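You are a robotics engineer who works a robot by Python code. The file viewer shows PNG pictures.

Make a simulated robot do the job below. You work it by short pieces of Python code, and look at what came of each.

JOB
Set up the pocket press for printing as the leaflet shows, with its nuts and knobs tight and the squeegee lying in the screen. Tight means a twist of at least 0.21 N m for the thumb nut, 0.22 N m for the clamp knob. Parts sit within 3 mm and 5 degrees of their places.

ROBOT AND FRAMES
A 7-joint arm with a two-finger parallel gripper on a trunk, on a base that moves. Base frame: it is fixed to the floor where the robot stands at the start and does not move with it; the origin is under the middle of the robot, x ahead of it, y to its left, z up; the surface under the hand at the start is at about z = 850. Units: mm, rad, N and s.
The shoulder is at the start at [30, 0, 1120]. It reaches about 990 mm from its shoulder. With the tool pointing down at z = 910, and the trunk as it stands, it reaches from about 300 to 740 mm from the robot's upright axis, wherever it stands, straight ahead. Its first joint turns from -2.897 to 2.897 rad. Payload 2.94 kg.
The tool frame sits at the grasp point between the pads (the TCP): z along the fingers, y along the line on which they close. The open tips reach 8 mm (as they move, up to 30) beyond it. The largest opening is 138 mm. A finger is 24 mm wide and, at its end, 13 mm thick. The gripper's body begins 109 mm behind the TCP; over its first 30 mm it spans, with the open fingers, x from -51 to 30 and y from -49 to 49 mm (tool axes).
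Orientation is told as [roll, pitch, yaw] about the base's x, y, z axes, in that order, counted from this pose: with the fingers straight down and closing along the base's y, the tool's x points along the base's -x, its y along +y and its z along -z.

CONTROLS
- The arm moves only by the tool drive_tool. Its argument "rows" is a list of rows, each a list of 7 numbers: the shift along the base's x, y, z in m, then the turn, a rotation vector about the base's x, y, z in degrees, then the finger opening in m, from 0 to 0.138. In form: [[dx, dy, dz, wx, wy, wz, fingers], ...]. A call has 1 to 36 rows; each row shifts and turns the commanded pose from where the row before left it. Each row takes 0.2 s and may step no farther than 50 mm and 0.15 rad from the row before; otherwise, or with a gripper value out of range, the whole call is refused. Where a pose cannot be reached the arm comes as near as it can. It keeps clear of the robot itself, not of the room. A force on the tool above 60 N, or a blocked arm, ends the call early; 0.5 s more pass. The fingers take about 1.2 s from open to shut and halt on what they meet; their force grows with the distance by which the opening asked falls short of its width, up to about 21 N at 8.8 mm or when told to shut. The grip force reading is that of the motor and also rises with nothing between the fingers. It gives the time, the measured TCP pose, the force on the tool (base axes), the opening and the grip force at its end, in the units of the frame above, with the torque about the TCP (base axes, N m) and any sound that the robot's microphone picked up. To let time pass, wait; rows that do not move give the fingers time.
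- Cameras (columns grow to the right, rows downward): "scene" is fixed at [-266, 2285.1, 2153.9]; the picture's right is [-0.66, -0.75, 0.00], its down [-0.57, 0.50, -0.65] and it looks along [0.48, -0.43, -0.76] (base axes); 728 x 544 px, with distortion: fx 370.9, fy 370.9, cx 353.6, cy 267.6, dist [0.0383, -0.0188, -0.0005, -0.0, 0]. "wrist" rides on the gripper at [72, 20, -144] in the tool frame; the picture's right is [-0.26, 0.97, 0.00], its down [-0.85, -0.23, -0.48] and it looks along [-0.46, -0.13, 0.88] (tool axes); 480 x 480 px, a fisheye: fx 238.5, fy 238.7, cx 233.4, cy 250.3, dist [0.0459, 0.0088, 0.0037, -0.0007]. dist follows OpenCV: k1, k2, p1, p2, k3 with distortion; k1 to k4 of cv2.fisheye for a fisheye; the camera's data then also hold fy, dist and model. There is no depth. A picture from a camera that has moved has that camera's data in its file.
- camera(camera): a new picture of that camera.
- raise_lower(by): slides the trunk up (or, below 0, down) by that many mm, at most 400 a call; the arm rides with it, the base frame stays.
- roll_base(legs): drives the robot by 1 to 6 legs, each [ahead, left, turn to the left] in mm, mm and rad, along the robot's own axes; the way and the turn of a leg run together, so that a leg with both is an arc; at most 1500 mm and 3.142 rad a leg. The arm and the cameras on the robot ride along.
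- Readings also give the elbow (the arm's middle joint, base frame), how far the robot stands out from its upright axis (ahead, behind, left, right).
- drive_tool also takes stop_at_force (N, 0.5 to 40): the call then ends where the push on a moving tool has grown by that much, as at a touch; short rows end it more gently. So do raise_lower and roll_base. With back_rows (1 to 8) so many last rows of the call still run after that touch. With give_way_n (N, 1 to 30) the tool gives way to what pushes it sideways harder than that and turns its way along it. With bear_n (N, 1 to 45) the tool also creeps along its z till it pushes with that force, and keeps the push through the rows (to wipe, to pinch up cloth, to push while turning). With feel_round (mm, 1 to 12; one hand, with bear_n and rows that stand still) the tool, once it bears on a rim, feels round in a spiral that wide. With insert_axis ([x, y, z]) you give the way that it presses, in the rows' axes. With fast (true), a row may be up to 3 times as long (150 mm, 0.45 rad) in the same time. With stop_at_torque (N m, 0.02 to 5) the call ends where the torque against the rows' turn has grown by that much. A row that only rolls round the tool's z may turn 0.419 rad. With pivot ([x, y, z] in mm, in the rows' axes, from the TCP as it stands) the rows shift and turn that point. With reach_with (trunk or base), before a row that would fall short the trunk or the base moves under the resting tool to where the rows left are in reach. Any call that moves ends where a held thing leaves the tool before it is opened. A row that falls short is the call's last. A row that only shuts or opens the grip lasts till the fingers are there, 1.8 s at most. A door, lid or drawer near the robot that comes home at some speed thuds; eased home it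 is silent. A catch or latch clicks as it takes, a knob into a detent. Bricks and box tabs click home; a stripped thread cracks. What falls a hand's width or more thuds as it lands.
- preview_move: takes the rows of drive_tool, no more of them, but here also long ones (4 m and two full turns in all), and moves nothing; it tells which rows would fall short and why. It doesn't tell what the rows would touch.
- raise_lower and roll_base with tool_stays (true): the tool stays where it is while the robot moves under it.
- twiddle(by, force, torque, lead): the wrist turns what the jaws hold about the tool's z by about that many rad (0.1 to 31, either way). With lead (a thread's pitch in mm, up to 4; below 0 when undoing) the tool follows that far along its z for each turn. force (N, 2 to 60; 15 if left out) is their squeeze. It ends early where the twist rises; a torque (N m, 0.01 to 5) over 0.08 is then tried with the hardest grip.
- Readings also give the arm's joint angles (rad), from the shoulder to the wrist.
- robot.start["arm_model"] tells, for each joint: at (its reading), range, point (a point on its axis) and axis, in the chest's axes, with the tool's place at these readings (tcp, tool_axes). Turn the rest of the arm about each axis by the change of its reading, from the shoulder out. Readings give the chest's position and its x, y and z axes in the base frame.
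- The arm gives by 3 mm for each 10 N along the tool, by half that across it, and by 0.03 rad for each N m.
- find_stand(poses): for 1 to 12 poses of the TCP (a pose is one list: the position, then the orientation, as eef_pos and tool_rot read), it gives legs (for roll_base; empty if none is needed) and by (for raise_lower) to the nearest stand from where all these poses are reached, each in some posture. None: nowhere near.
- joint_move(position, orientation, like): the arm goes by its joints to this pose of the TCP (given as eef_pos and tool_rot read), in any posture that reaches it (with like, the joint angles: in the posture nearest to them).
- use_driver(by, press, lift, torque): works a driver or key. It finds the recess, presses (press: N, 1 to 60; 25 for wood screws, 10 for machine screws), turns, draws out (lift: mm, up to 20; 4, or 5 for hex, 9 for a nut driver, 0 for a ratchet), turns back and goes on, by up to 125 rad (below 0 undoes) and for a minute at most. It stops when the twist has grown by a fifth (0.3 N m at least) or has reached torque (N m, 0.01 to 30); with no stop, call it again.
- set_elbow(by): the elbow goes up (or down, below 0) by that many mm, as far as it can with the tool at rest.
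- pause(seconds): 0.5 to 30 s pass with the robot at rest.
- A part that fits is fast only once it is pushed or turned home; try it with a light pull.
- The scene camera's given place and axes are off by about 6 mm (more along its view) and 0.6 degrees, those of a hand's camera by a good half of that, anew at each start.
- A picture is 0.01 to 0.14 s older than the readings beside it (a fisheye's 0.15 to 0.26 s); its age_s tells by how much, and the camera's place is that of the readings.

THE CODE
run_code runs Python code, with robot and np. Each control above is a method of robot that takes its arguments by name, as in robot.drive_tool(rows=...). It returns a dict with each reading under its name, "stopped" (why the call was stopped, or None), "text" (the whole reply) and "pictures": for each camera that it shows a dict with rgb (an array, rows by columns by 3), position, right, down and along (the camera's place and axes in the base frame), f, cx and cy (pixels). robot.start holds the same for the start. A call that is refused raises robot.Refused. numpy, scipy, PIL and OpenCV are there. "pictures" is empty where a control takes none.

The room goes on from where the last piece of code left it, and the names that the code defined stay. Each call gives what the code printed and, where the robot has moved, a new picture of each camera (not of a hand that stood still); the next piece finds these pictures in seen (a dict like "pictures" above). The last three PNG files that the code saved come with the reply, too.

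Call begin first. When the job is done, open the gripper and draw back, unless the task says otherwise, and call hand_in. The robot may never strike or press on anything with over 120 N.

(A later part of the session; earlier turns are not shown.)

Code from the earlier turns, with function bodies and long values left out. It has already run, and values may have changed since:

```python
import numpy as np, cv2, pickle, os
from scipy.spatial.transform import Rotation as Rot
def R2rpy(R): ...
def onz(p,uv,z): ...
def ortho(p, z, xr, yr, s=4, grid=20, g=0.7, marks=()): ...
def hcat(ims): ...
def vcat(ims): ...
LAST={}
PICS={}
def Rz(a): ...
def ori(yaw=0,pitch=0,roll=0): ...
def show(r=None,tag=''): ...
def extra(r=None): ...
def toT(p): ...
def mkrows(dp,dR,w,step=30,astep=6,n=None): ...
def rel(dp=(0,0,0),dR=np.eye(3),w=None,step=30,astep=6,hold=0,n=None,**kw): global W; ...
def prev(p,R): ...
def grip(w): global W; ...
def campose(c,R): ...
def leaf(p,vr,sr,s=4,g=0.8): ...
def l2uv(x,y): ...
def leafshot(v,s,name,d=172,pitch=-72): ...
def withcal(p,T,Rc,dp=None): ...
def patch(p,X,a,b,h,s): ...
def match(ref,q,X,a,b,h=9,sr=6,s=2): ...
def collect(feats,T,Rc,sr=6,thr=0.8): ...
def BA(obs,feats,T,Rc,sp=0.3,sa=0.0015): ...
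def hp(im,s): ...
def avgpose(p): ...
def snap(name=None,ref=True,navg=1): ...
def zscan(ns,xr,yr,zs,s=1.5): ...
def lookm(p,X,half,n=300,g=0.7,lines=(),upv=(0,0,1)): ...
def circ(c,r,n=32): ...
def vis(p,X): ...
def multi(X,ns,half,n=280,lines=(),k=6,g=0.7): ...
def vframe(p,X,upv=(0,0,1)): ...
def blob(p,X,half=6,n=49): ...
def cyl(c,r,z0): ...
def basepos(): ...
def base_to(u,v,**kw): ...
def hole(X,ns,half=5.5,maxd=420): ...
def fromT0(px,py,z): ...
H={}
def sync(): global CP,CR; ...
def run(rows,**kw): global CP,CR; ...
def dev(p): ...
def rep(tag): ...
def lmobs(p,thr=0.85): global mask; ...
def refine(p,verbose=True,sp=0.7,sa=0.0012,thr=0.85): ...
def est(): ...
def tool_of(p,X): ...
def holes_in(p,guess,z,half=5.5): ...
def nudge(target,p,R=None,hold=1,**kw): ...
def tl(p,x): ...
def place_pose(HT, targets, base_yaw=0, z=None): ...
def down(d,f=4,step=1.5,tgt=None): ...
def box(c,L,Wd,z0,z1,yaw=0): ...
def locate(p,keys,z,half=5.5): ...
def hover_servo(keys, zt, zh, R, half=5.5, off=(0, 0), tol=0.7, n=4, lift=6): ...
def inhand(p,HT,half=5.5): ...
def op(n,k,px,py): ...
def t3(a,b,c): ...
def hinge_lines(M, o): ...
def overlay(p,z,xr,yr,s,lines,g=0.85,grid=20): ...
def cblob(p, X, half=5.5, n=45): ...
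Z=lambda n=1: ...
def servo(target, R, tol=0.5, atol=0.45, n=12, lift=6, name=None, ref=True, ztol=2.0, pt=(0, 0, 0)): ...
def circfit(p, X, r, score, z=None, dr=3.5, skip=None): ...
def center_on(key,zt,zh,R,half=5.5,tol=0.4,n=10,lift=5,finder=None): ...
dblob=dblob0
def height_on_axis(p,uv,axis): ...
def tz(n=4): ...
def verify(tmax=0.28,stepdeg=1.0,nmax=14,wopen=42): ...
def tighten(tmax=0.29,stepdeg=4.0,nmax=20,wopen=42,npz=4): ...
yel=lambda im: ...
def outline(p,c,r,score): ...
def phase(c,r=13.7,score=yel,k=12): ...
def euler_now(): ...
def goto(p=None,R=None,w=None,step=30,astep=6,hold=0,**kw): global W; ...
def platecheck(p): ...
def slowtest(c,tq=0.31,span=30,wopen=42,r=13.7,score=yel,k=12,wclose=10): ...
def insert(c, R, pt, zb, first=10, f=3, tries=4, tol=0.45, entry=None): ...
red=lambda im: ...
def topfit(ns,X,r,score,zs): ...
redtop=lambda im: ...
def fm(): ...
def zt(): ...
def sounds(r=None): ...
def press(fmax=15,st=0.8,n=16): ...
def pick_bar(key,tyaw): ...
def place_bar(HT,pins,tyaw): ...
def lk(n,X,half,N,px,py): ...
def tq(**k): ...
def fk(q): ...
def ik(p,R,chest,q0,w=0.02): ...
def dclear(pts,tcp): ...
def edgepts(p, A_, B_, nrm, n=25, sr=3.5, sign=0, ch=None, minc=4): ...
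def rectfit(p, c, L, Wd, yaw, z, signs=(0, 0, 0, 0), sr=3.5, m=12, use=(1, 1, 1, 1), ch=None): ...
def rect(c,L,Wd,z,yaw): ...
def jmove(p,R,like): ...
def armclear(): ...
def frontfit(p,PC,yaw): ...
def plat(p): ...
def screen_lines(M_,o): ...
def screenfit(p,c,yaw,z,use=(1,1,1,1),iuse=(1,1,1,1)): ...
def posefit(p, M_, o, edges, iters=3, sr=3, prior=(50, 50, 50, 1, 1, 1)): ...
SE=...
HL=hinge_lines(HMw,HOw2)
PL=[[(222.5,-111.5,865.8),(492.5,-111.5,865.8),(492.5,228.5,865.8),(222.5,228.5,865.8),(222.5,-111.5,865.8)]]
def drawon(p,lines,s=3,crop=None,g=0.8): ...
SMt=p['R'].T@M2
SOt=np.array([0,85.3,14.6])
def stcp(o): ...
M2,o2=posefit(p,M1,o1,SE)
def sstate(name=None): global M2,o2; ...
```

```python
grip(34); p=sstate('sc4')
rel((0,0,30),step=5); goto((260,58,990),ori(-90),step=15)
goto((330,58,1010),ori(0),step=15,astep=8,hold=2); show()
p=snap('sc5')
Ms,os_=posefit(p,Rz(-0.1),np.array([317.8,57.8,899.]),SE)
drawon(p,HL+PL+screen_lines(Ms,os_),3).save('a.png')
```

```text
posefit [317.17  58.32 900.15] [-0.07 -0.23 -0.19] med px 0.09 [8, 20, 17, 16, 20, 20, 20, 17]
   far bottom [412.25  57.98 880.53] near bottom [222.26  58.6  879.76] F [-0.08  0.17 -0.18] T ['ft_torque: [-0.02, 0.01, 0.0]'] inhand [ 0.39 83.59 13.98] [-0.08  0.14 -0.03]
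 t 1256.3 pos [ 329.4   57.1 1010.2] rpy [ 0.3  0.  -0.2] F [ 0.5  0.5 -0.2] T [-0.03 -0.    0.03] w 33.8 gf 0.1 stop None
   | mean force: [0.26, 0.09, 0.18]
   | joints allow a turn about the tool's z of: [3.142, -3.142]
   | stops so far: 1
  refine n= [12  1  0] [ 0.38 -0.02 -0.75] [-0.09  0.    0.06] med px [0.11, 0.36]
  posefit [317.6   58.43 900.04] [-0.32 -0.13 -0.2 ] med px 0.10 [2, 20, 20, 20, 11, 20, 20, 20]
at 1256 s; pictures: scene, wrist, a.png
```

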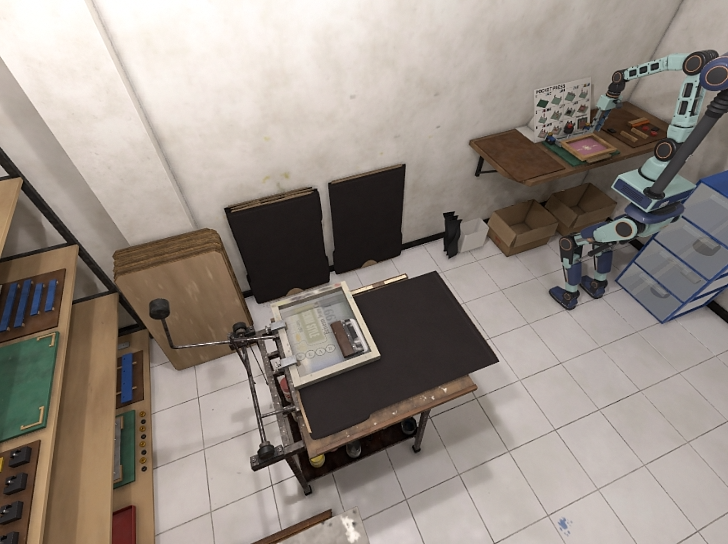

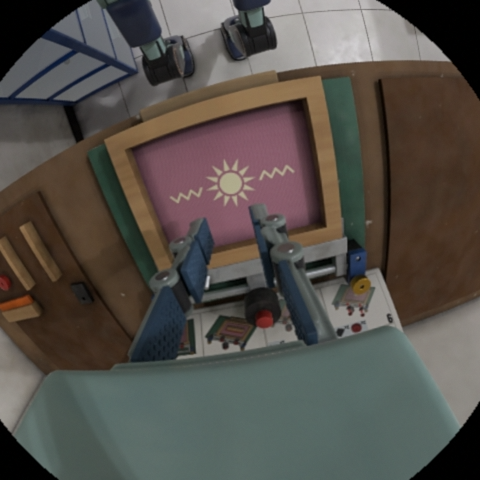

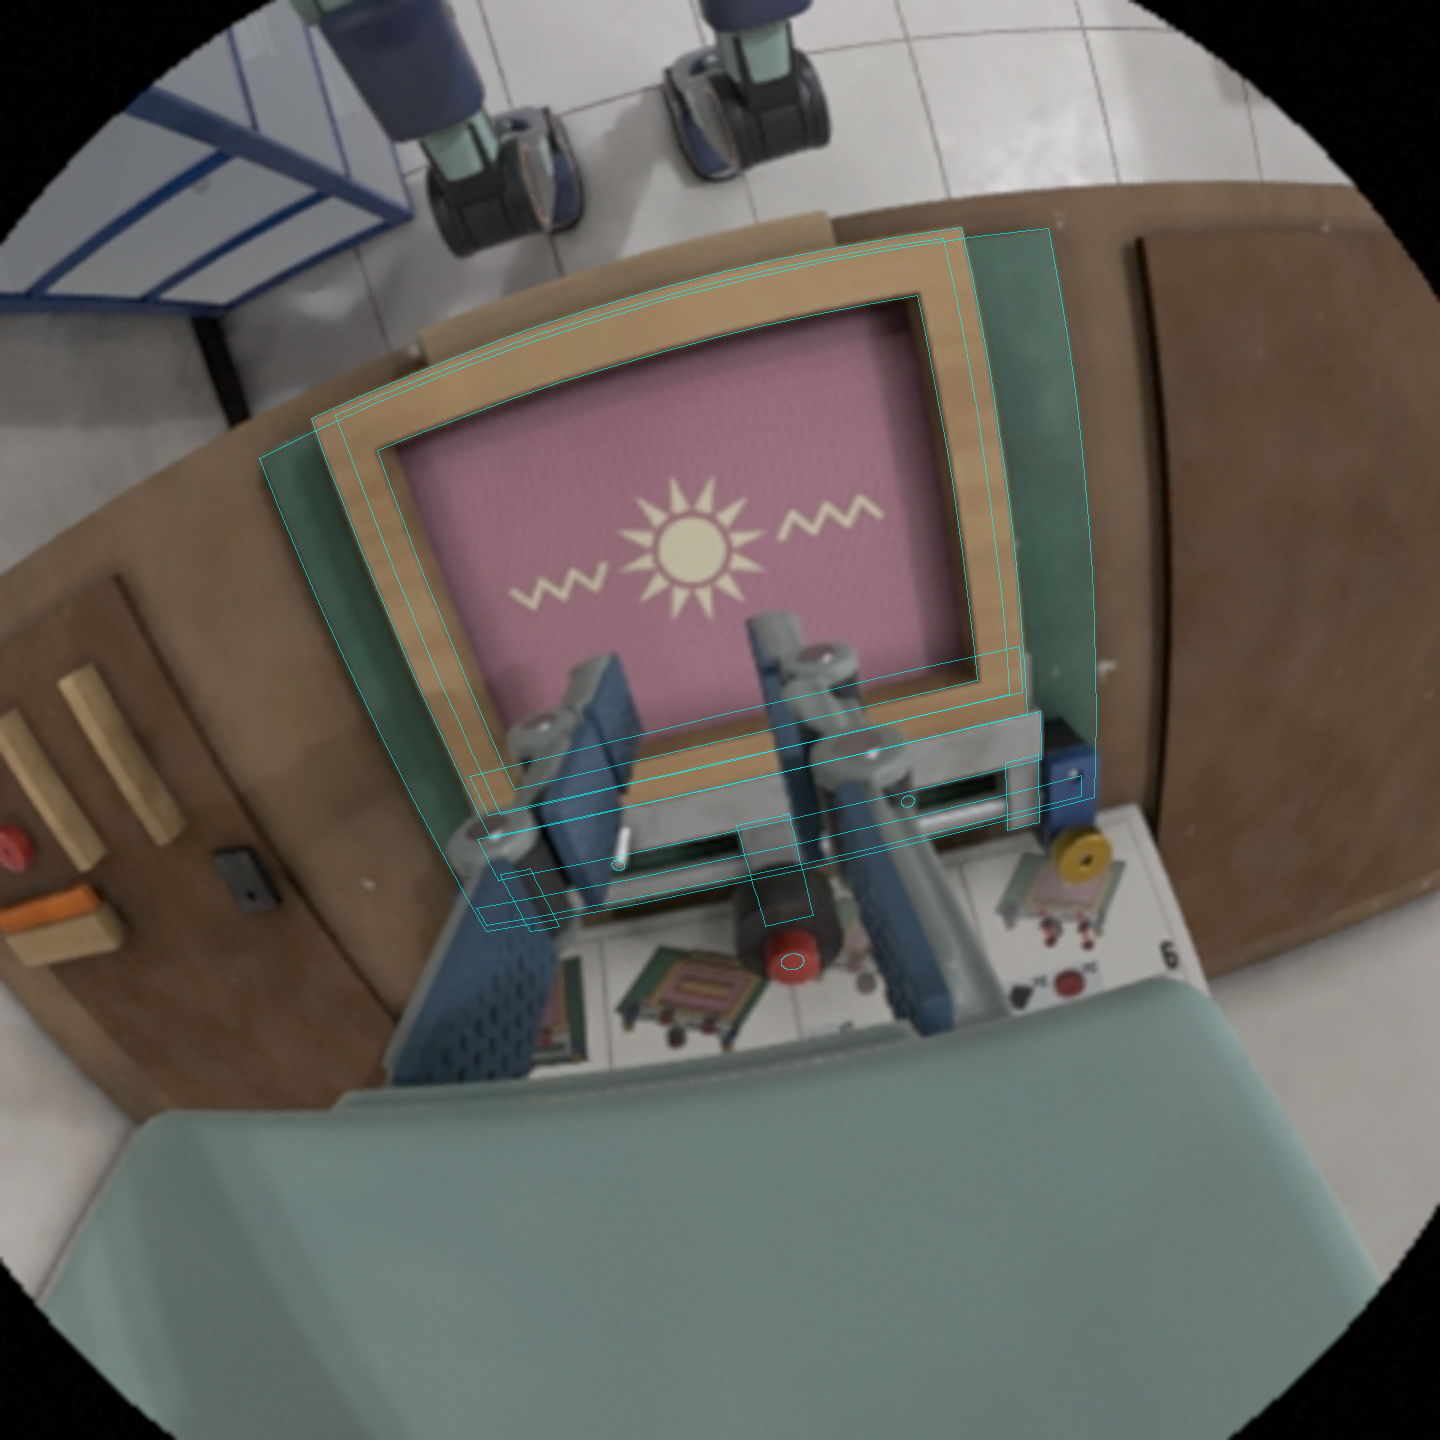

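```python
SCM,SCO=Ms,os_
goto((380,58,1010),ori(0),w=90,step=15)
base_to(-27,20,tool_stays=True); sync()
for nm,pos,yaw in(('st1',(430,118,975),0),('st2',(430,-2,975),0),('st3',(420,20,975),-70),('st4',(420,100,975),70)):
    goto(pos,ori(yaw),step=20,astep=8,hold=2); p=snap(nm)
ST=[np.array([425.5,117.4,923]),np.array([424.9,-2.6,923])]
ims=[multi(X,['st1','st2','st3','st4'],22,lines=[circ(X,3),circ(X-(0,0,24.3),3)]) for X in ST]
vcat(ims).save('a.png') if 'vcat' in globals() else [im.save('a%d.png'%i) for i,im in enumerate(ims)]
```

```text
t 1260.3 pos [ 377.6   55.1 1012.4] rpy [ 0.3  0.  -0.2] F [-0.2  0.3 -0.1] T [0.01 0.   0.03] w 89.7 gf 0.0 stop None
   | stops so far: 1
base (array([-27.21,  18.62]), 0.01899999999999996)
  refine n= [26  1  0] [-0.09  0.72 -0.12] [-0.07 -0.01  0.02] med px [0.09, 0.0]
  refine n= [37  0  0] [ 0.17  0.62 -0.53] [0.07 0.01 0.01] med px [0.08]
  refine n= [35  0  0] [-1.13 -0.31 -1.43] [-0.02 -0.26  0.04] med px [0.12]
  refine n= [38  0  0] [-0.61 -0.21  0.01] [ 0.06 -0.03  0.08] med px [0.12]
at 1270 s; pictures: scene, wrist, a.png
```

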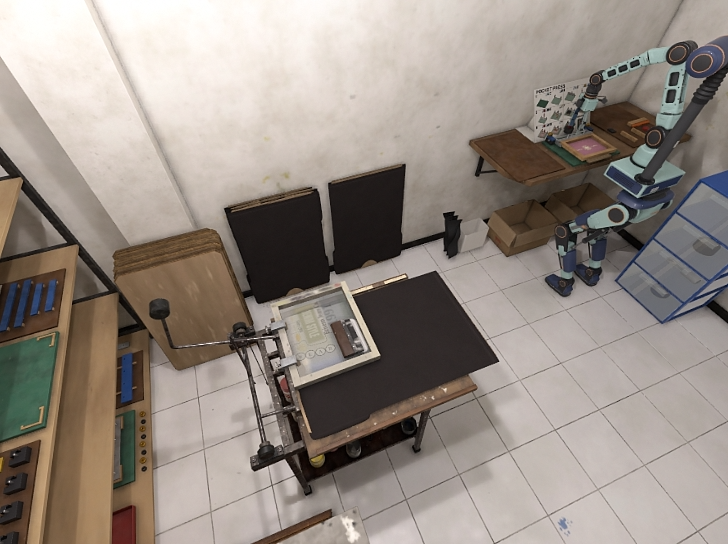

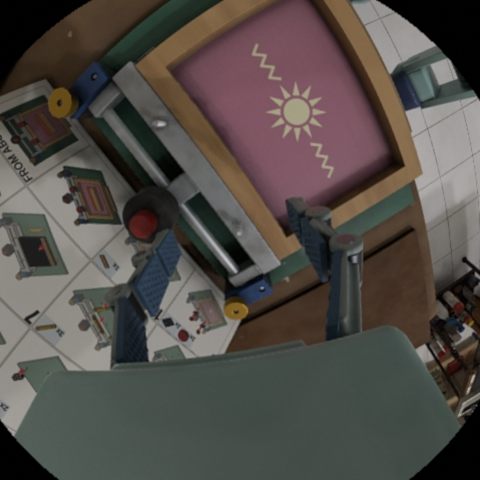

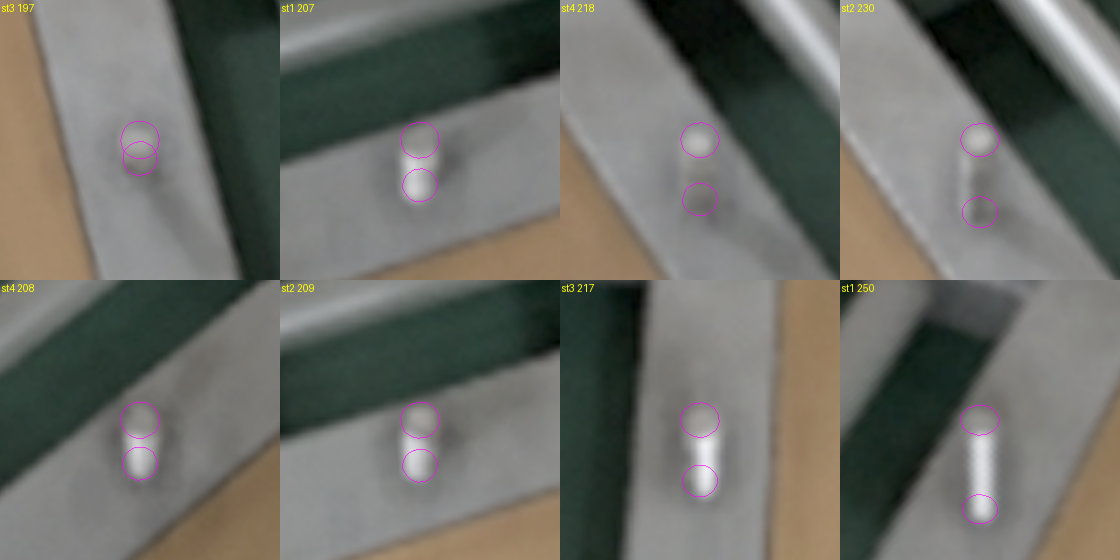

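```python
goto((420,60,1000),ori(0),step=20,astep=8)
goto((430,-200,1000),ori(0),step=30)
for nm,pos,yaw in(('ca1',(440,-257,935),0),('ca2',(420,-257,935),-90),('ca3',(420,-330,940),-90),('cb1',(333,-470,935),-90),('cb2',(345,-480,935),0),('cb3',(400,-440,940),0)):
    goto(pos,ori(yaw),step=20,astep=8,hold=2); p=snap(nm)
ns=['ca1','ca2','ca3','cb1','cb2','cb3']
ims=[multi(np.array(X),ns,32,k=4) for X in((427,-257,864.),(333,-505,864.),(359,-449,870.),(294,-443,870.))]
vcat(ims).save('a.png')
```

```text
refine n= [15  0  0] [ 0.18 -0.52 -0.93] [ 0.02  0.05 -0.02] med px [0.08]
  refine: too few 1
  refine: too few 0
  refine: too few 0
  refine: too few 0
  refine: too few 1
at 1287 s; pictures: scene, wrist, a.png
```

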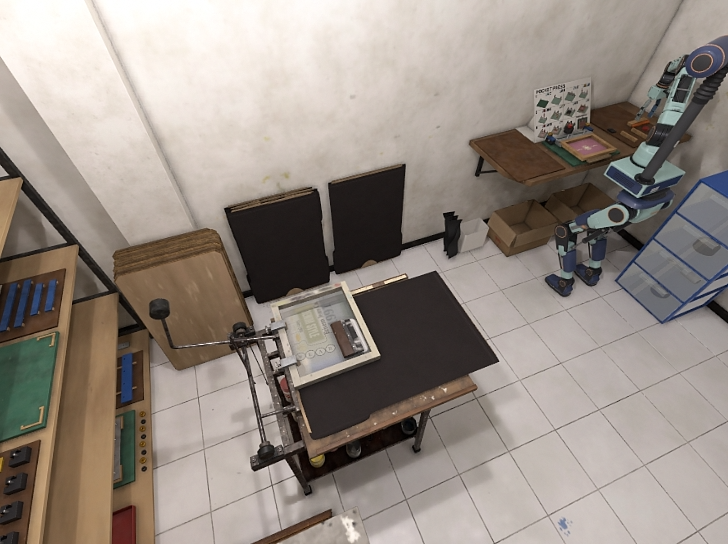

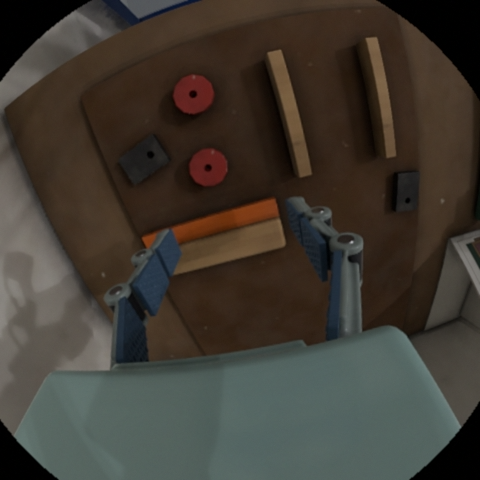

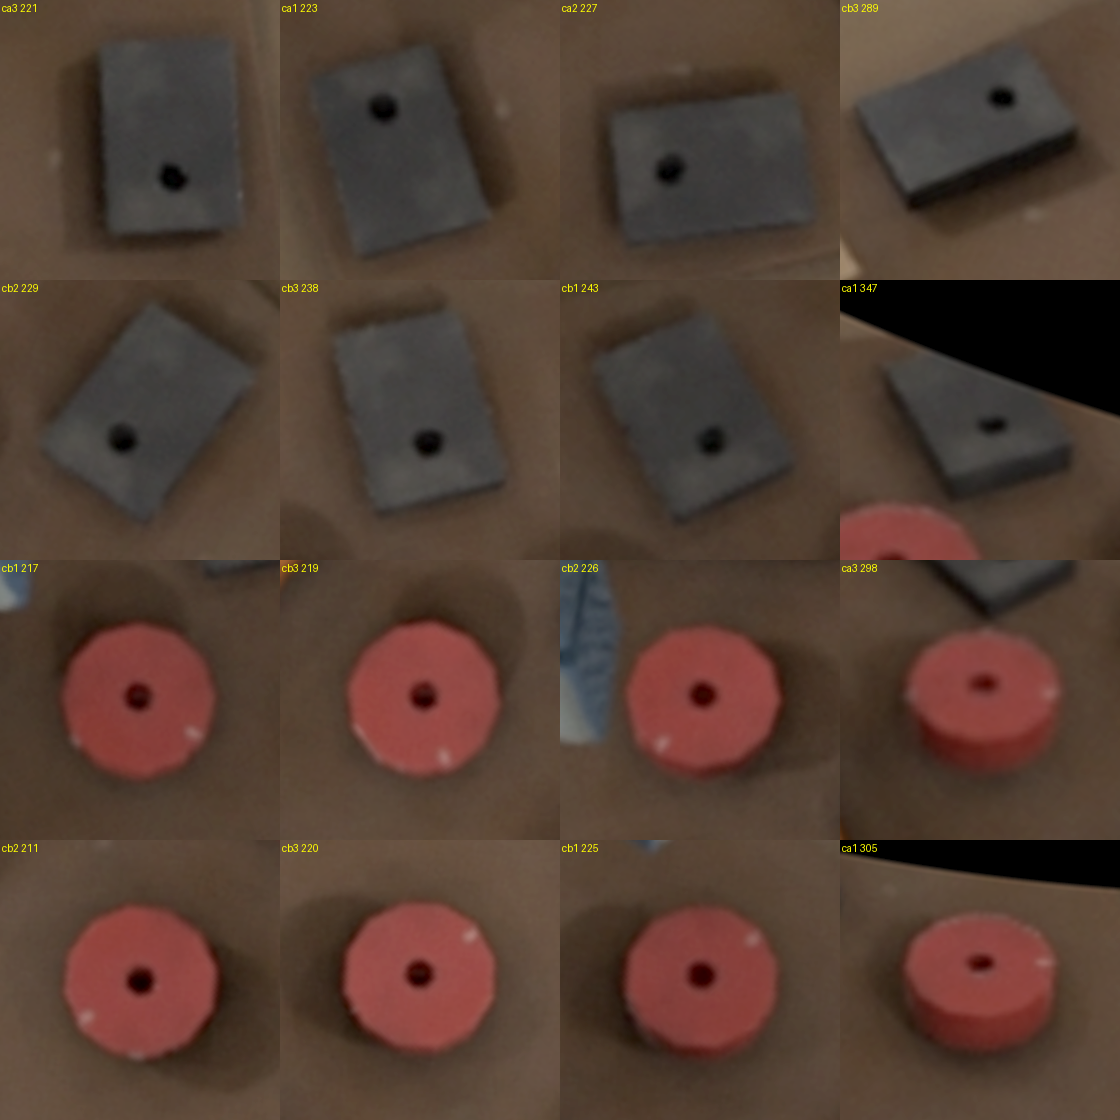

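```python
ns=['ca1','ca2','ca3','cb1','cb2','cb3']
for k,X in(('clA',(435.5,-257,867)),('clB',(332,-495.5,867)),('knA',(359,-449,876)),('knB',(294,-443,876))):
    H[k],e=hole(X,ns,maxd=310); print(k,H[k],np.round(e,2))
def plate_lines(h,yaw,a0=-32,a1=12,b=15,t=8):
    M=Rz(yaw); L=[]
    for z in(0,-t): L.append([h+M@np.array(x) for x in[(a0,b,z),(a1,b,z),(a1,-b,z),(a0,-b,z),(a0,b,z)]])
    return L+[circ(h,3.3)]
ims=[]
for k,yaw in(('clA',-1),('clB',100)):
    c=H[k]+Rz(yaw)@np.array([-10,0,0])
    for n in ns:
        if np.linalg.norm(PICS[n]['position']-c)<260: print(k,n,rectfit(PICS[n],c,44,30,yaw,c[2],m=4))
    ims.append(multi(c,ns,32,k=4,lines=plate_lines(H[k],yaw)))
vcat(ims).save('a.png')
```

```text
clA [ 436.19 -251.04  867.54] [0.41 0.35 0.08]
clB [ 331.52 -498.71  865.57] [0.29 0.13 0.41]
knA [ 358.3  -449.42  875.07] [0.2  0.4  0.19 0.1 ]
knB [ 293.8  -443.2   874.67] [0.37 0.79 0.37 0.17]
clA ca1 [(21.49, -2.13, 25), (20.74, -3.81, 25), (15.13, -3.58, 25), (15.19, -2.85, 25)]
clA ca2 [(20.84, -2.45, 25), (21.98, -2.46, 25), (16.09, -3.32, 25), (13.87, -2.64, 25)]
clA ca3 [(21.95, -2.87, 25), (21.17, -1.77, 25), (16.18, -3.15, 25), (14.2, -3.07, 25)]
clB cb1 [(22.88, 3.87, 25), (21.43, 2.73, 24), (13.77, 4.96, 25), (17.43, 2.12, 25)]
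clB cb2 [(22.21, 3.68, 25), (21.58, 2.41, 25), (13.99, 3.94, 25), (15.87, 4.08, 25)]
clB cb3 [(22.38, 4.11, 25), (21.56, 3.01, 25), (14.59, 3.78, 25), (15.9, 3.43, 25)]
at 1287 s; pictures: a.png
```

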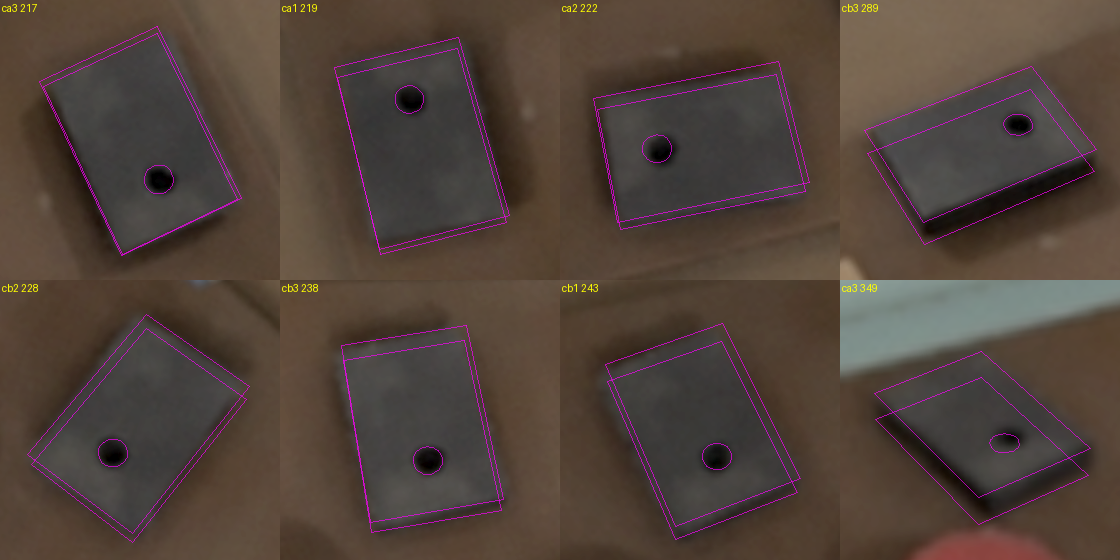

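```python
H['clA'][2]=868; H['clB'][2]=868
goto((420,-400,960),ori(-4),w=46,step=20)
goto((433,-251,950),ori(-4),step=25); goto((433,-251,908),step=8,hold=1)
def pl_find(key,yaw,off=-3):
    def f(p):
        h=onz(p,dblob(p,H[key],5.5),868); return h+Rz(yaw)@np.array([off,0,0])
    return f
p,c=center_on('clA',868,903,ori(-4),tol=1.0,finder=pl_find('clA',-4))
PICS['ca4']=p
h=c+Rz(-4)@np.array([3,0,0]); print(h, rectfit(p,h+Rz(-4)@np.array([-9.8,0,0]),43,30,-4,868,m=4))
lookm(p,h,45,600,0.7,plate_lines(h,-4,-31.3,11.7)).save('a.png')
```

```text
centre 1.8,-0.8,3.0 | -0.4,1.0,0.6
[ 436.11 -251.03  868.  ] [(21.76, 0.94, 25), (21.08, 0.04, 25), (14.76, -2.11, 25), (15.1, -0.12, 25)]
at 1293 s; pictures: scene, wrist, a.png
```

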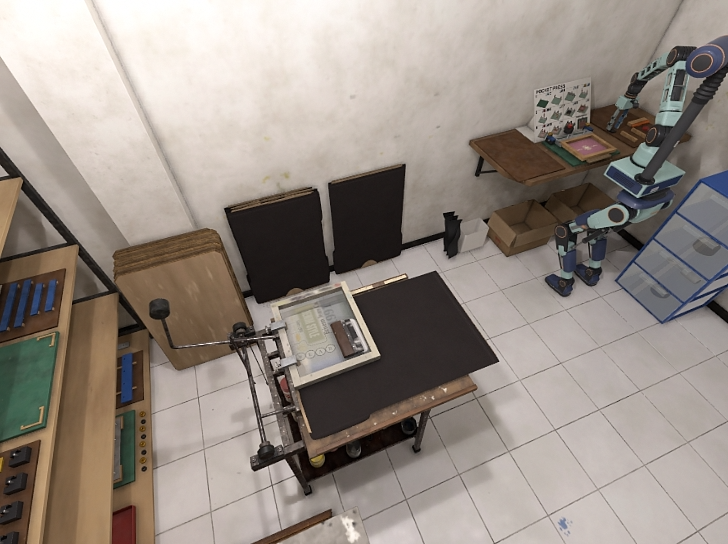

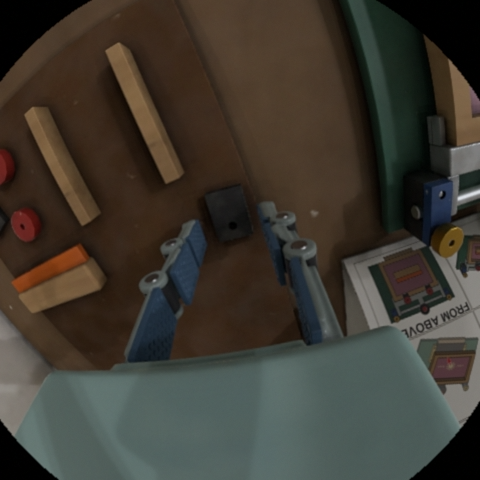

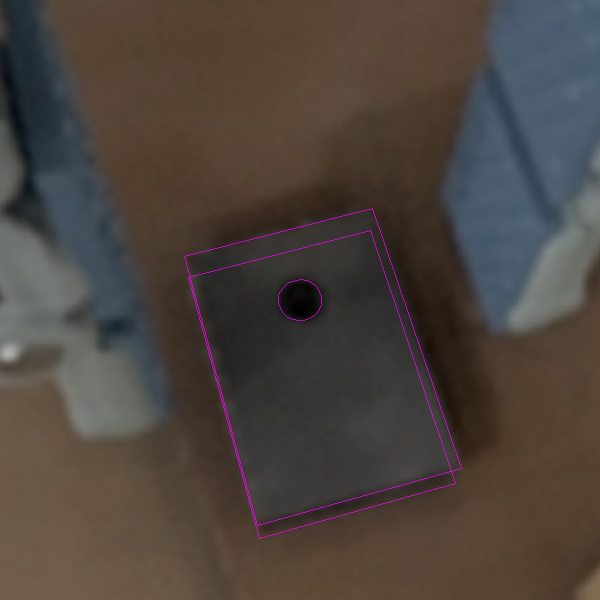

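```python
r,p=down(p['tcp'][2]-892.6,f=3,step=2)
grip(10); rel(hold=2); show()
p=snap('ca5'); h=onz(p,dblob(p,H['clA'],5.5),868); HTa=tool_of(p,h); print(p['tcp'],h,HTa)
rel((0,0,12),step=3,hold=2); show()
p=snap('ca6'); print(inhand(p,[HTa]))
yw=np.degrees(R2rpy(p['R'])[2]); h=tl(p,HTa); print(yw,rectfit(p,h+Rz(yw)@np.array([-9.8,0,0]),43,30,yw,h[2],m=4))
hcat([lookm(PICS[n],tl(PICS[n],HTa),45,500,0.7,plate_lines(tl(PICS[n],HTa),yw,-31.3,11.7)) for n in('ca5','ca6')]).save('a.png')
```

```text
down 10.960552364769342 -> tcp [ 431.9  -251.66  893.26]  F [0.34 0.23 0.4 ]  []
 t 1295.7 pos [ 432.7 -250.2  892.7] rpy [ 0.3  0.2 -4.2] F [1.2 0.3 0.5] T [ 0.05 -0.01 -0.03] w 29.9 gf 20.8 stop None
   | mean force: [-0.07, -0.03, -0.37]
   | joints allow a turn about the tool's z of: [4.189, -3.316]
   | stops so far: 1
  refine n= [7 0 0] [ 0.43 -0.42 -0.29] [-0.01 -0.01  0.02] med px [0.13]
[ 431.92 -251.86  893.3 ] [ 436.38 -251.73  868.  ] [-4.55  0.3  25.28]
 t 1297.0 pos [ 431.6 -251.1  904.1] rpy [ 0.3  0.2 -4.2] F [ 1.2 -1.  -1. ] T [ 0.02 -0.02  0.03] w 29.9 gf 21.1 stop None
   | mean force: [0.16, 0.18, -0.36]
   | joints allow a turn about the tool's z of: [4.189, -3.316]
   | stops so far: 1
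  refine n= [9 0 0] [ 0.13 -0.43 -0.3 ] [-0.01 -0.01  0.03] med px [0.09]
[array([-4.52,  0.35, 25.28])]
-4.164493092485031 [(21.48, 0.16, 25), (21.23, 0.53, 25), (14.82, -2.56, 25), (15.25, 0.52, 25)]
at 1297 s; pictures: scene, wrist, a.png
```

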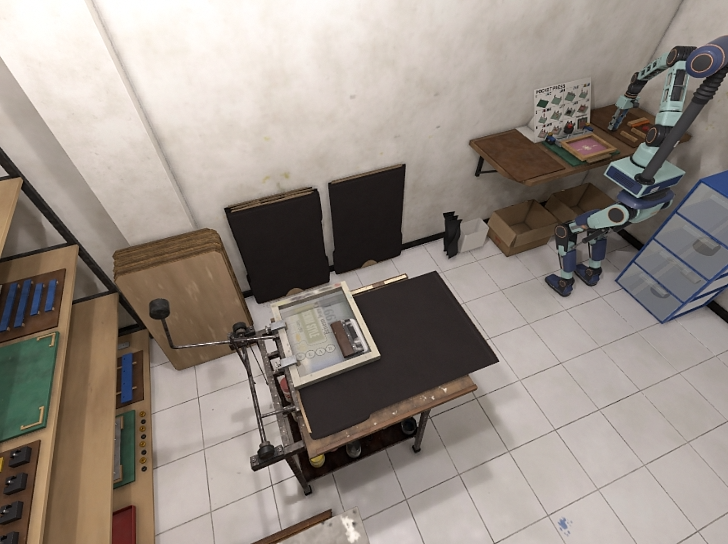

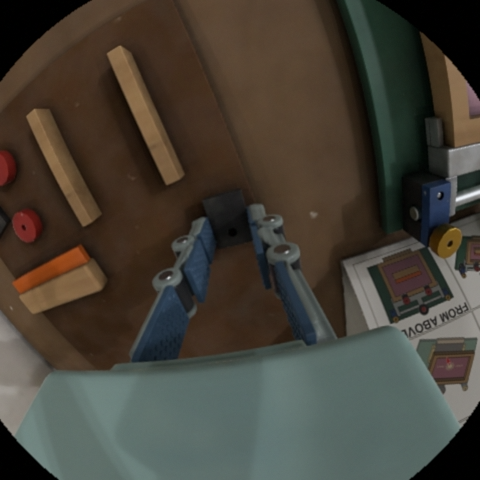

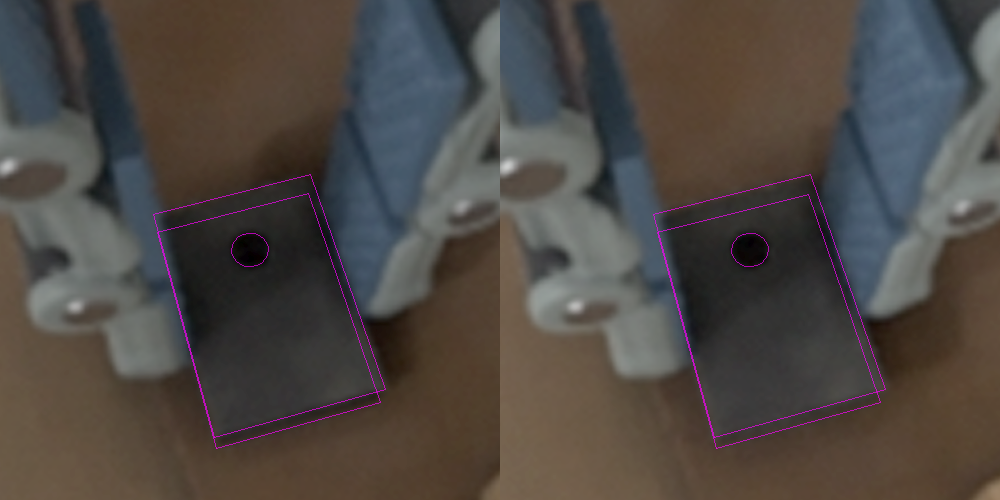

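```python
goto((None,None,985),step=15)
R0_=ori(-0.2); pt=np.array([HTa[0],HTa[1],33.3])
c=ST[1]+(0,0,3.5)-R0_@pt; print(c)
goto((c[0],c[1],985),R0_,step=25); goto(c+(0,0,6),step=6,hold=1)
p=snap('ca7'); print(inhand(p,[HTa]))
ok,p=insert(c,R0_,pt,33.3,first=9,f=3,tries=1,tol=0.4)
print(ok); PICS['ca8']=p
lookm(p,tl(p,HTa),45,600,0.7,[circ(ST[1],3)]).save('a.png')
```

```text
[420.35  -2.89 959.8 ]
  refine n= [29  0  0] [0.09 0.36 0.56] [ 0.    0.03 -0.06] med px [0.07]
[array([-6.15,  0.06, 25.27])]
  refine n= [29  0  0] [0.1  0.36 0.54] [ 0.01  0.03 -0.05] med px [0.07]
  servo -1.1,-1.7 | 0.3,-0.7 | -1.1,-0.3 | 0.9,0.0 | 0.3,1.5 | -0.9,0.7 | -1.3,1.0 | 0.7,0.2 | -0.2,0.9 | -0.5,0.1  final [-0.45  0.05 -0.22] ang [ 0.01 -0.18  0.03]
down 9 -> tcp [421.29  -4.43 957.68] lat err [-0.94  1.55] F [-0.56  0.65  0.7 ] STOP []
  bottom at 924.4
False
at 1316 s; pictures: scene, wrist, a.png
```

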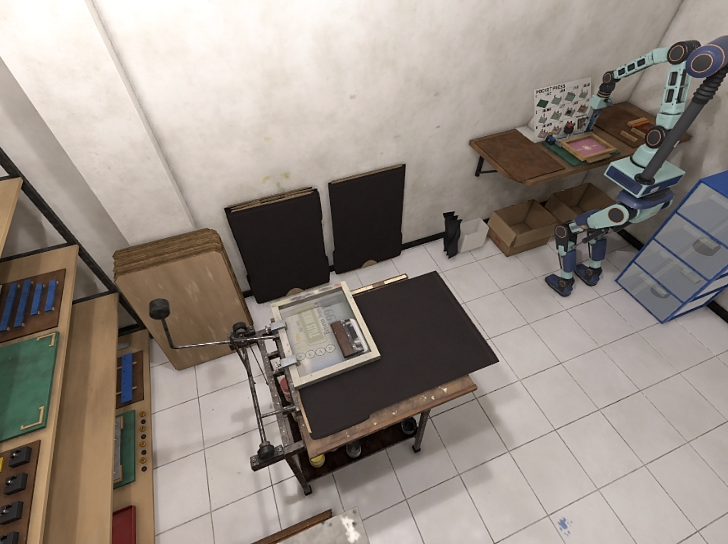

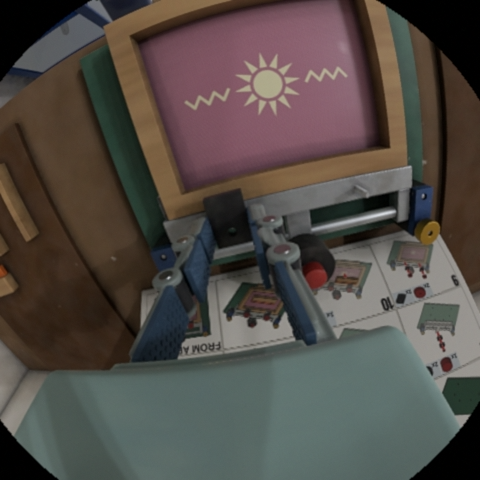

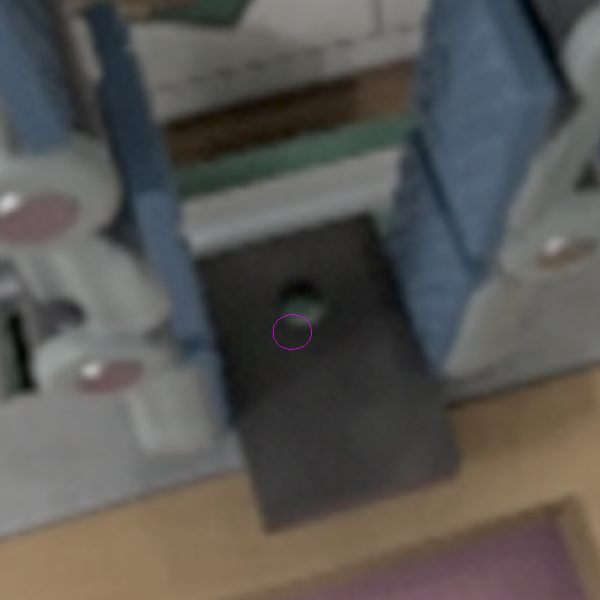

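```python
ok,p=insert(c,R0_,pt,33.3,first=9,f=3,tries=2,tol=0.45)
print(ok); p=snap('ca8')
lookm(p,tl(p,HTa),45,600,0.7,[circ(ST[1],3)]).save('a.png')
```

```text
refine n= [29  0  0] [-0.21  0.45 -1.59] [0.02 0.06 0.01] med px [0.07]
  servo -0.1,0.1  final [-0.12  0.08 -1.71] ang [-0.02 -0.18  0.01]
down 9 -> tcp [420.89  -2.39 953.69] lat err [-0.55 -0.5 ] F [ 1.16 -0.85 -0.9 ]  []
  bottom at 920.4
True
  refine n= [28  0  0] [ 0.07 -0.95  0.64] [-0.02  0.06 -0.  ] med px [0.07]
at 1317 s; pictures: scene, wrist, a.png
```

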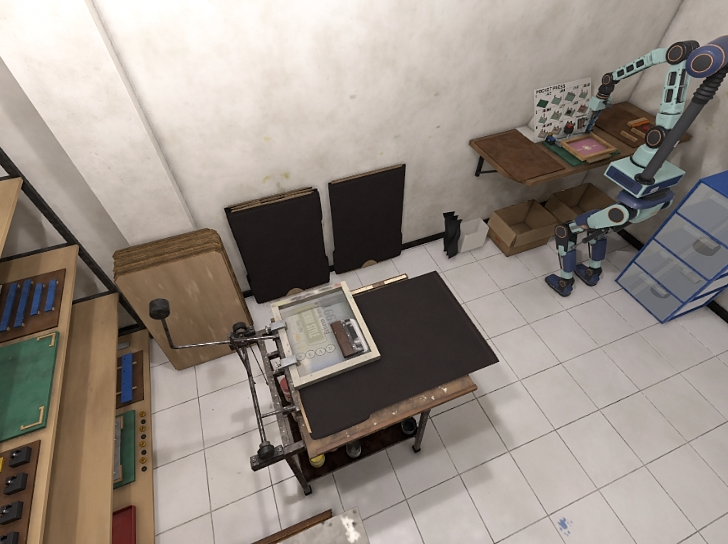

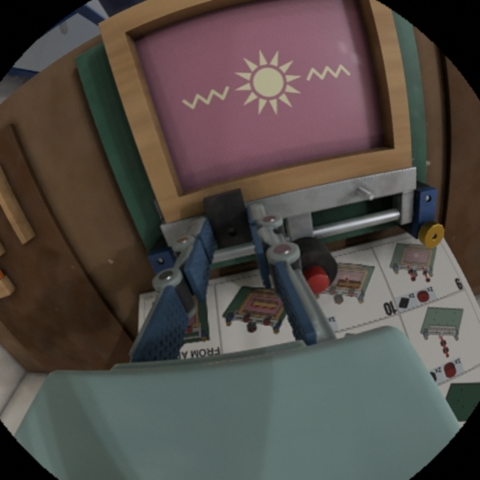

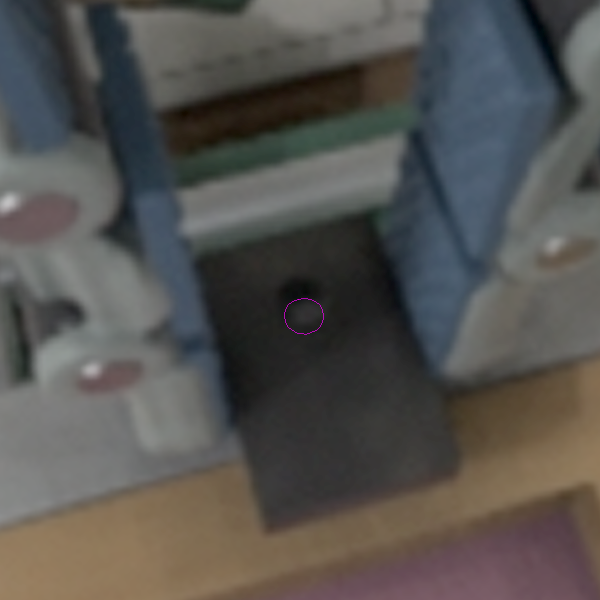

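```python
r,p=down(10,f=5,step=1.5,tgt=c); print('bottom',p['tcp'][2]-33.3)
if not r['stopped']:
    r,p=down(7,f=5,step=1.5,tgt=c); print('bottom',p['tcp'][2]-33.3)
if not r['stopped']:
    r,p=down(7,f=3.5,step=0.8,tgt=c); print('bottom',p['tcp'][2]-33.3)
print(fm(), np.degrees(R2rpy(p['R'])))
PICS['ca9']=p
lookm(p,tl(p,HTa),45,600,0.7,[circ(ST[1],3)]).save('a.png')
```

```text
down 10 -> tcp [419.83  -3.47 943.18] lat err [0.52 0.58] F [ 0.27 -0.75 -0.5 ]  []
bottom 909.8826350688493
down 7 -> tcp [420.39  -3.19 937.  ] lat err [-0.04  0.31] F [-0.15 -1.33 -1.9 ]  []
bottom 903.7039994720297
down 7 -> tcp [419.72  -2.88 934.86] lat err [ 0.63 -0.  ] F [ 0.32 -0.31  1.3 ] STOP []
bottom 901.5648401291373
[ 0.35 -0.3   1.18] [ 0.09  0.19 -0.21]
at 1323 s; pictures: scene, wrist, a.png
```

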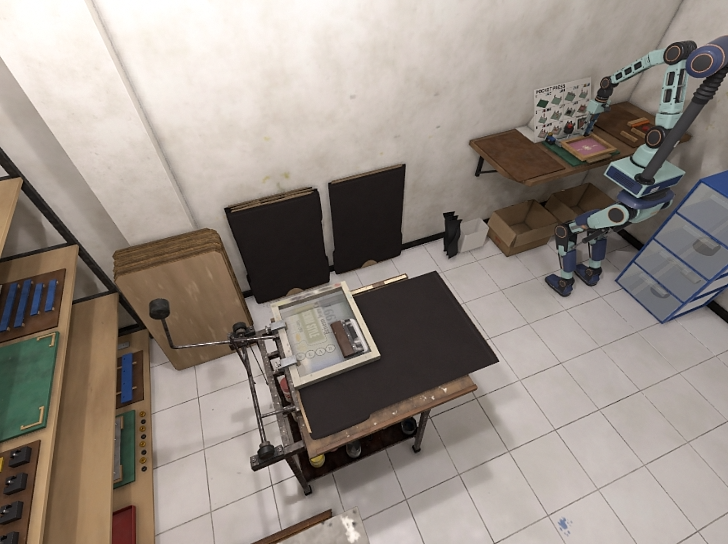

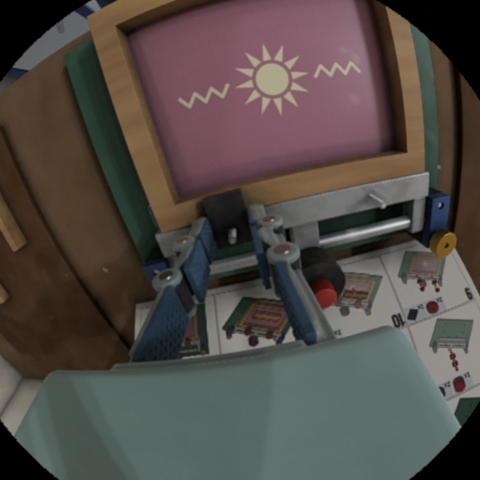

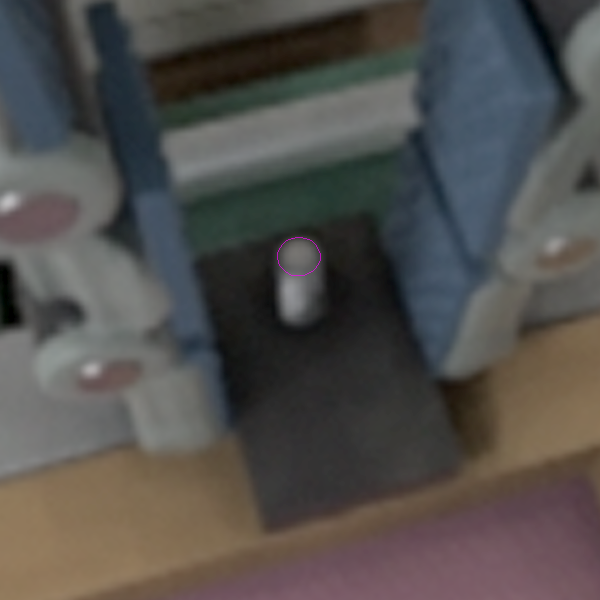

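```python
grip(44); rel((0,0,30),step=5); goto((None,None,990),step=15,hold=1)
p=snap('ca10')
hA=np.array([424.9,-2.6,908.]); print(rectfit(p,hA+np.array([-9.8,0,0]),43,30,0,908,m=4))
im1=lookm(p,hA,45,500,0.7,plate_lines(hA,0,-31.3,11.7))
im2=ortho(PICS['cb2'],850,(180,560),(-760,-420),s=1.5,grid=20,g=0.7)
im1.save('a.png'); im2.save('b.png')
```

```text
refine n= [38  0  0] [ 0.8  -0.49 -2.58] [-0.01  0.05 -0.03] med px [0.09]
[(21.39, -0.65, 25), (22.92, -0.5, 25), (14.74, -0.91, 25), (17.3, 0.69, 25)]
at 1326 s; pictures: scene, wrist, a.png, b.png
```

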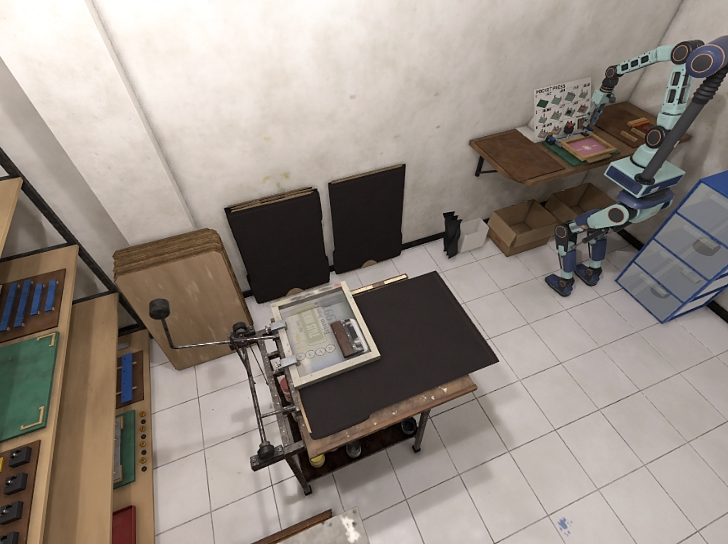

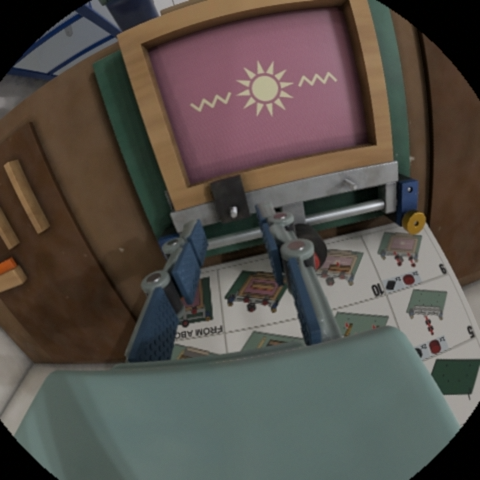

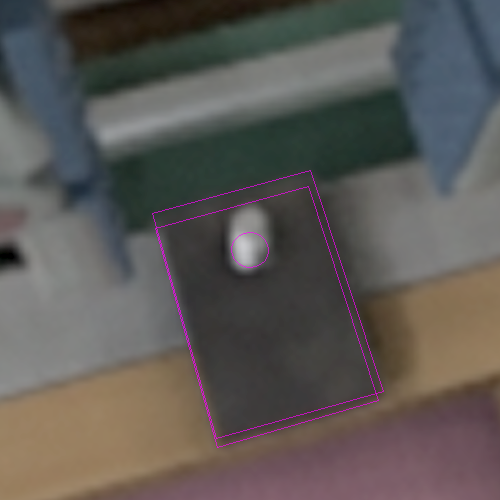

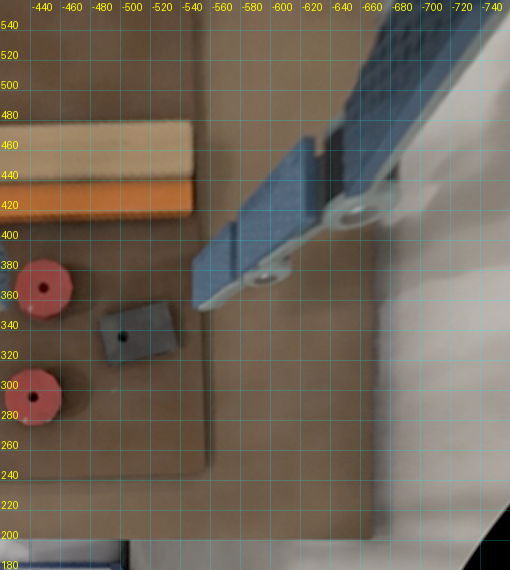

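```python
goto((380,-380,990),ori(60),w=46,step=25,astep=6)
print(prev((332,-502,893),ori(103.5)))
goto((332,-440,960),ori(103.5),step=20); 
r=goto((332,-502,940),step=10,stop_at_force=5); show()
goto((332,-502,908),step=8,hold=1)
p,c=center_on('clB',868,903,ori(103.5),tol=1.0,finder=pl_find('clB',103.5))
PICS['cb4']=p
h=c+Rz(103.5)@np.array([3,0,0]); print(h, rectfit(p,h+Rz(103.5)@np.array([-9.8,0,0]),43,30,103.5,868,m=4))
lookm(p,h,45,600,0.7,plate_lines(h,103.5,-31.3,11.7)).save('a.png')
```

```text
every row is in reach
None
 t 1334.7 pos [ 332.4 -501.2  940.4] rpy [ -0.   -0.2 103.4] F [-0.1  0.6 -0.4] T [0.   0.02 0.03] w 45.5 gf 0.0 stop None
   | joints allow a turn about the tool's z of: [6.283, -0.524]
   | stops so far: 1
  centre -1.8,-0.4,6.6 | -1.1,0.6,-0.9 | 0.7,-0.2,0.5
[ 331.43 -496.85  868.  ] [(21.83, -0.21, 25), (21.19, -0.03, 25), (15.1, -0.93, 25), (14.92, 1.7, 25)]
at 1339 s; pictures: scene, wrist, a.png
```

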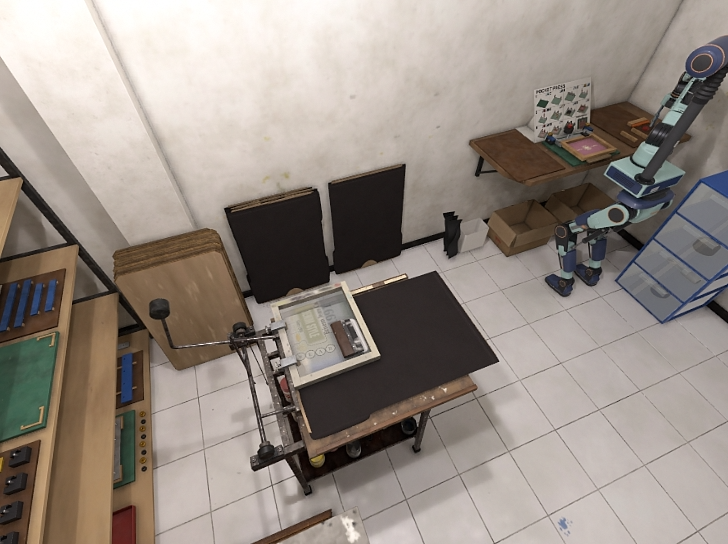

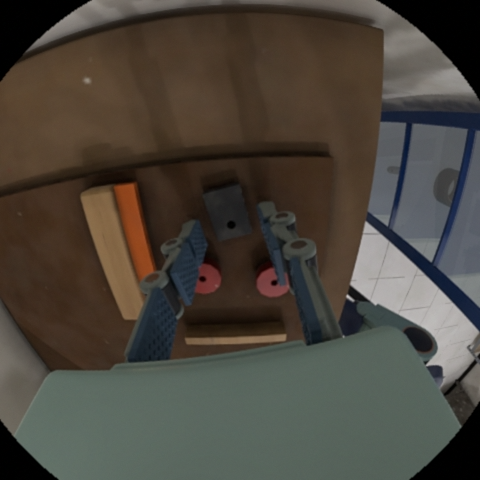

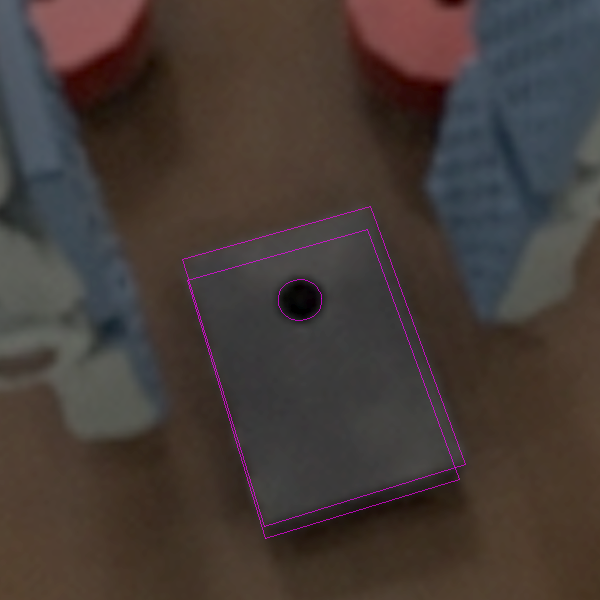

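```python
r,p=down(p['tcp'][2]-892.0,f=3,step=2)
grip(10); rel(hold=2); show()
p=snap('cb5'); h=onz(p,dblob(p,(331.4,-496.9,868),5.5),868); HTb=tool_of(p,h); print(p['tcp'],h,HTb)
rel((0,0,14),step=3,hold=2); show()
p=snap('cb6'); print(inhand(p,[HTb]))
yw=np.degrees(R2rpy(p['R'])[2]); h=tl(p,HTb); print(yw,rectfit(p,h+Rz(yw)@np.array([-9.8,0,0]),43,30,yw,h[2],m=4))
ya=np.degrees(R2rpy(PICS['ca6']['R'])[2])
hcat([lookm(PICS['ca6'],tl(PICS['ca6'],HTa),45,500,0.7,plate_lines(tl(PICS['ca6'],HTa),ya,-31.3,11.7)),lookm(p,h,45,500,0.7,plate_lines(h,yw,-31.3,11.7))]).save('a.png')
```

```text
down 11.461822545866085 -> tcp [ 331.88 -500.07  889.61]  F [ 1.12 -0.44  0.5 ]  []
 t 1341.7 pos [ 331.5 -500.2  889.9] rpy [ -0.   -0.2 103.4] F [-0.1  1.1 -0.3] T [-0.    0.03 -0.02] w 30.2 gf 20.6 stop None
   | mean force: [-0.14, 0.06, 0.05]
   | joints allow a turn about the tool's z of: [6.283, -0.698]
   | stops so far: 1
  refine: too few 0
[ 331.8  -500.08  889.57] [ 331.   -497.87  868.  ] [-2.27  0.27 21.57]
 t 1343.2 pos [ 334.4 -499.9  904.4] rpy [ -0.   -0.2 103.4] F [ 0.5  0.2 -0.7] T [0.01 0.   0.02] w 30.2 gf 21.2 stop None
   | mean force: [0.2, -0.04, -0.79]
   | joints allow a turn about the tool's z of: [6.283, -0.698]
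   | stops so far: 1
  refine: too few 0
[array([-3.09,  0.03, 21.58])]
103.40773847175288 [(21.97, 0.6, 25), (23.28, 0.34, 25), (15.01, -1.42, 25), (15.86, -2.53, 25)]
at 1343 s; pictures: scene, wrist, a.png
```

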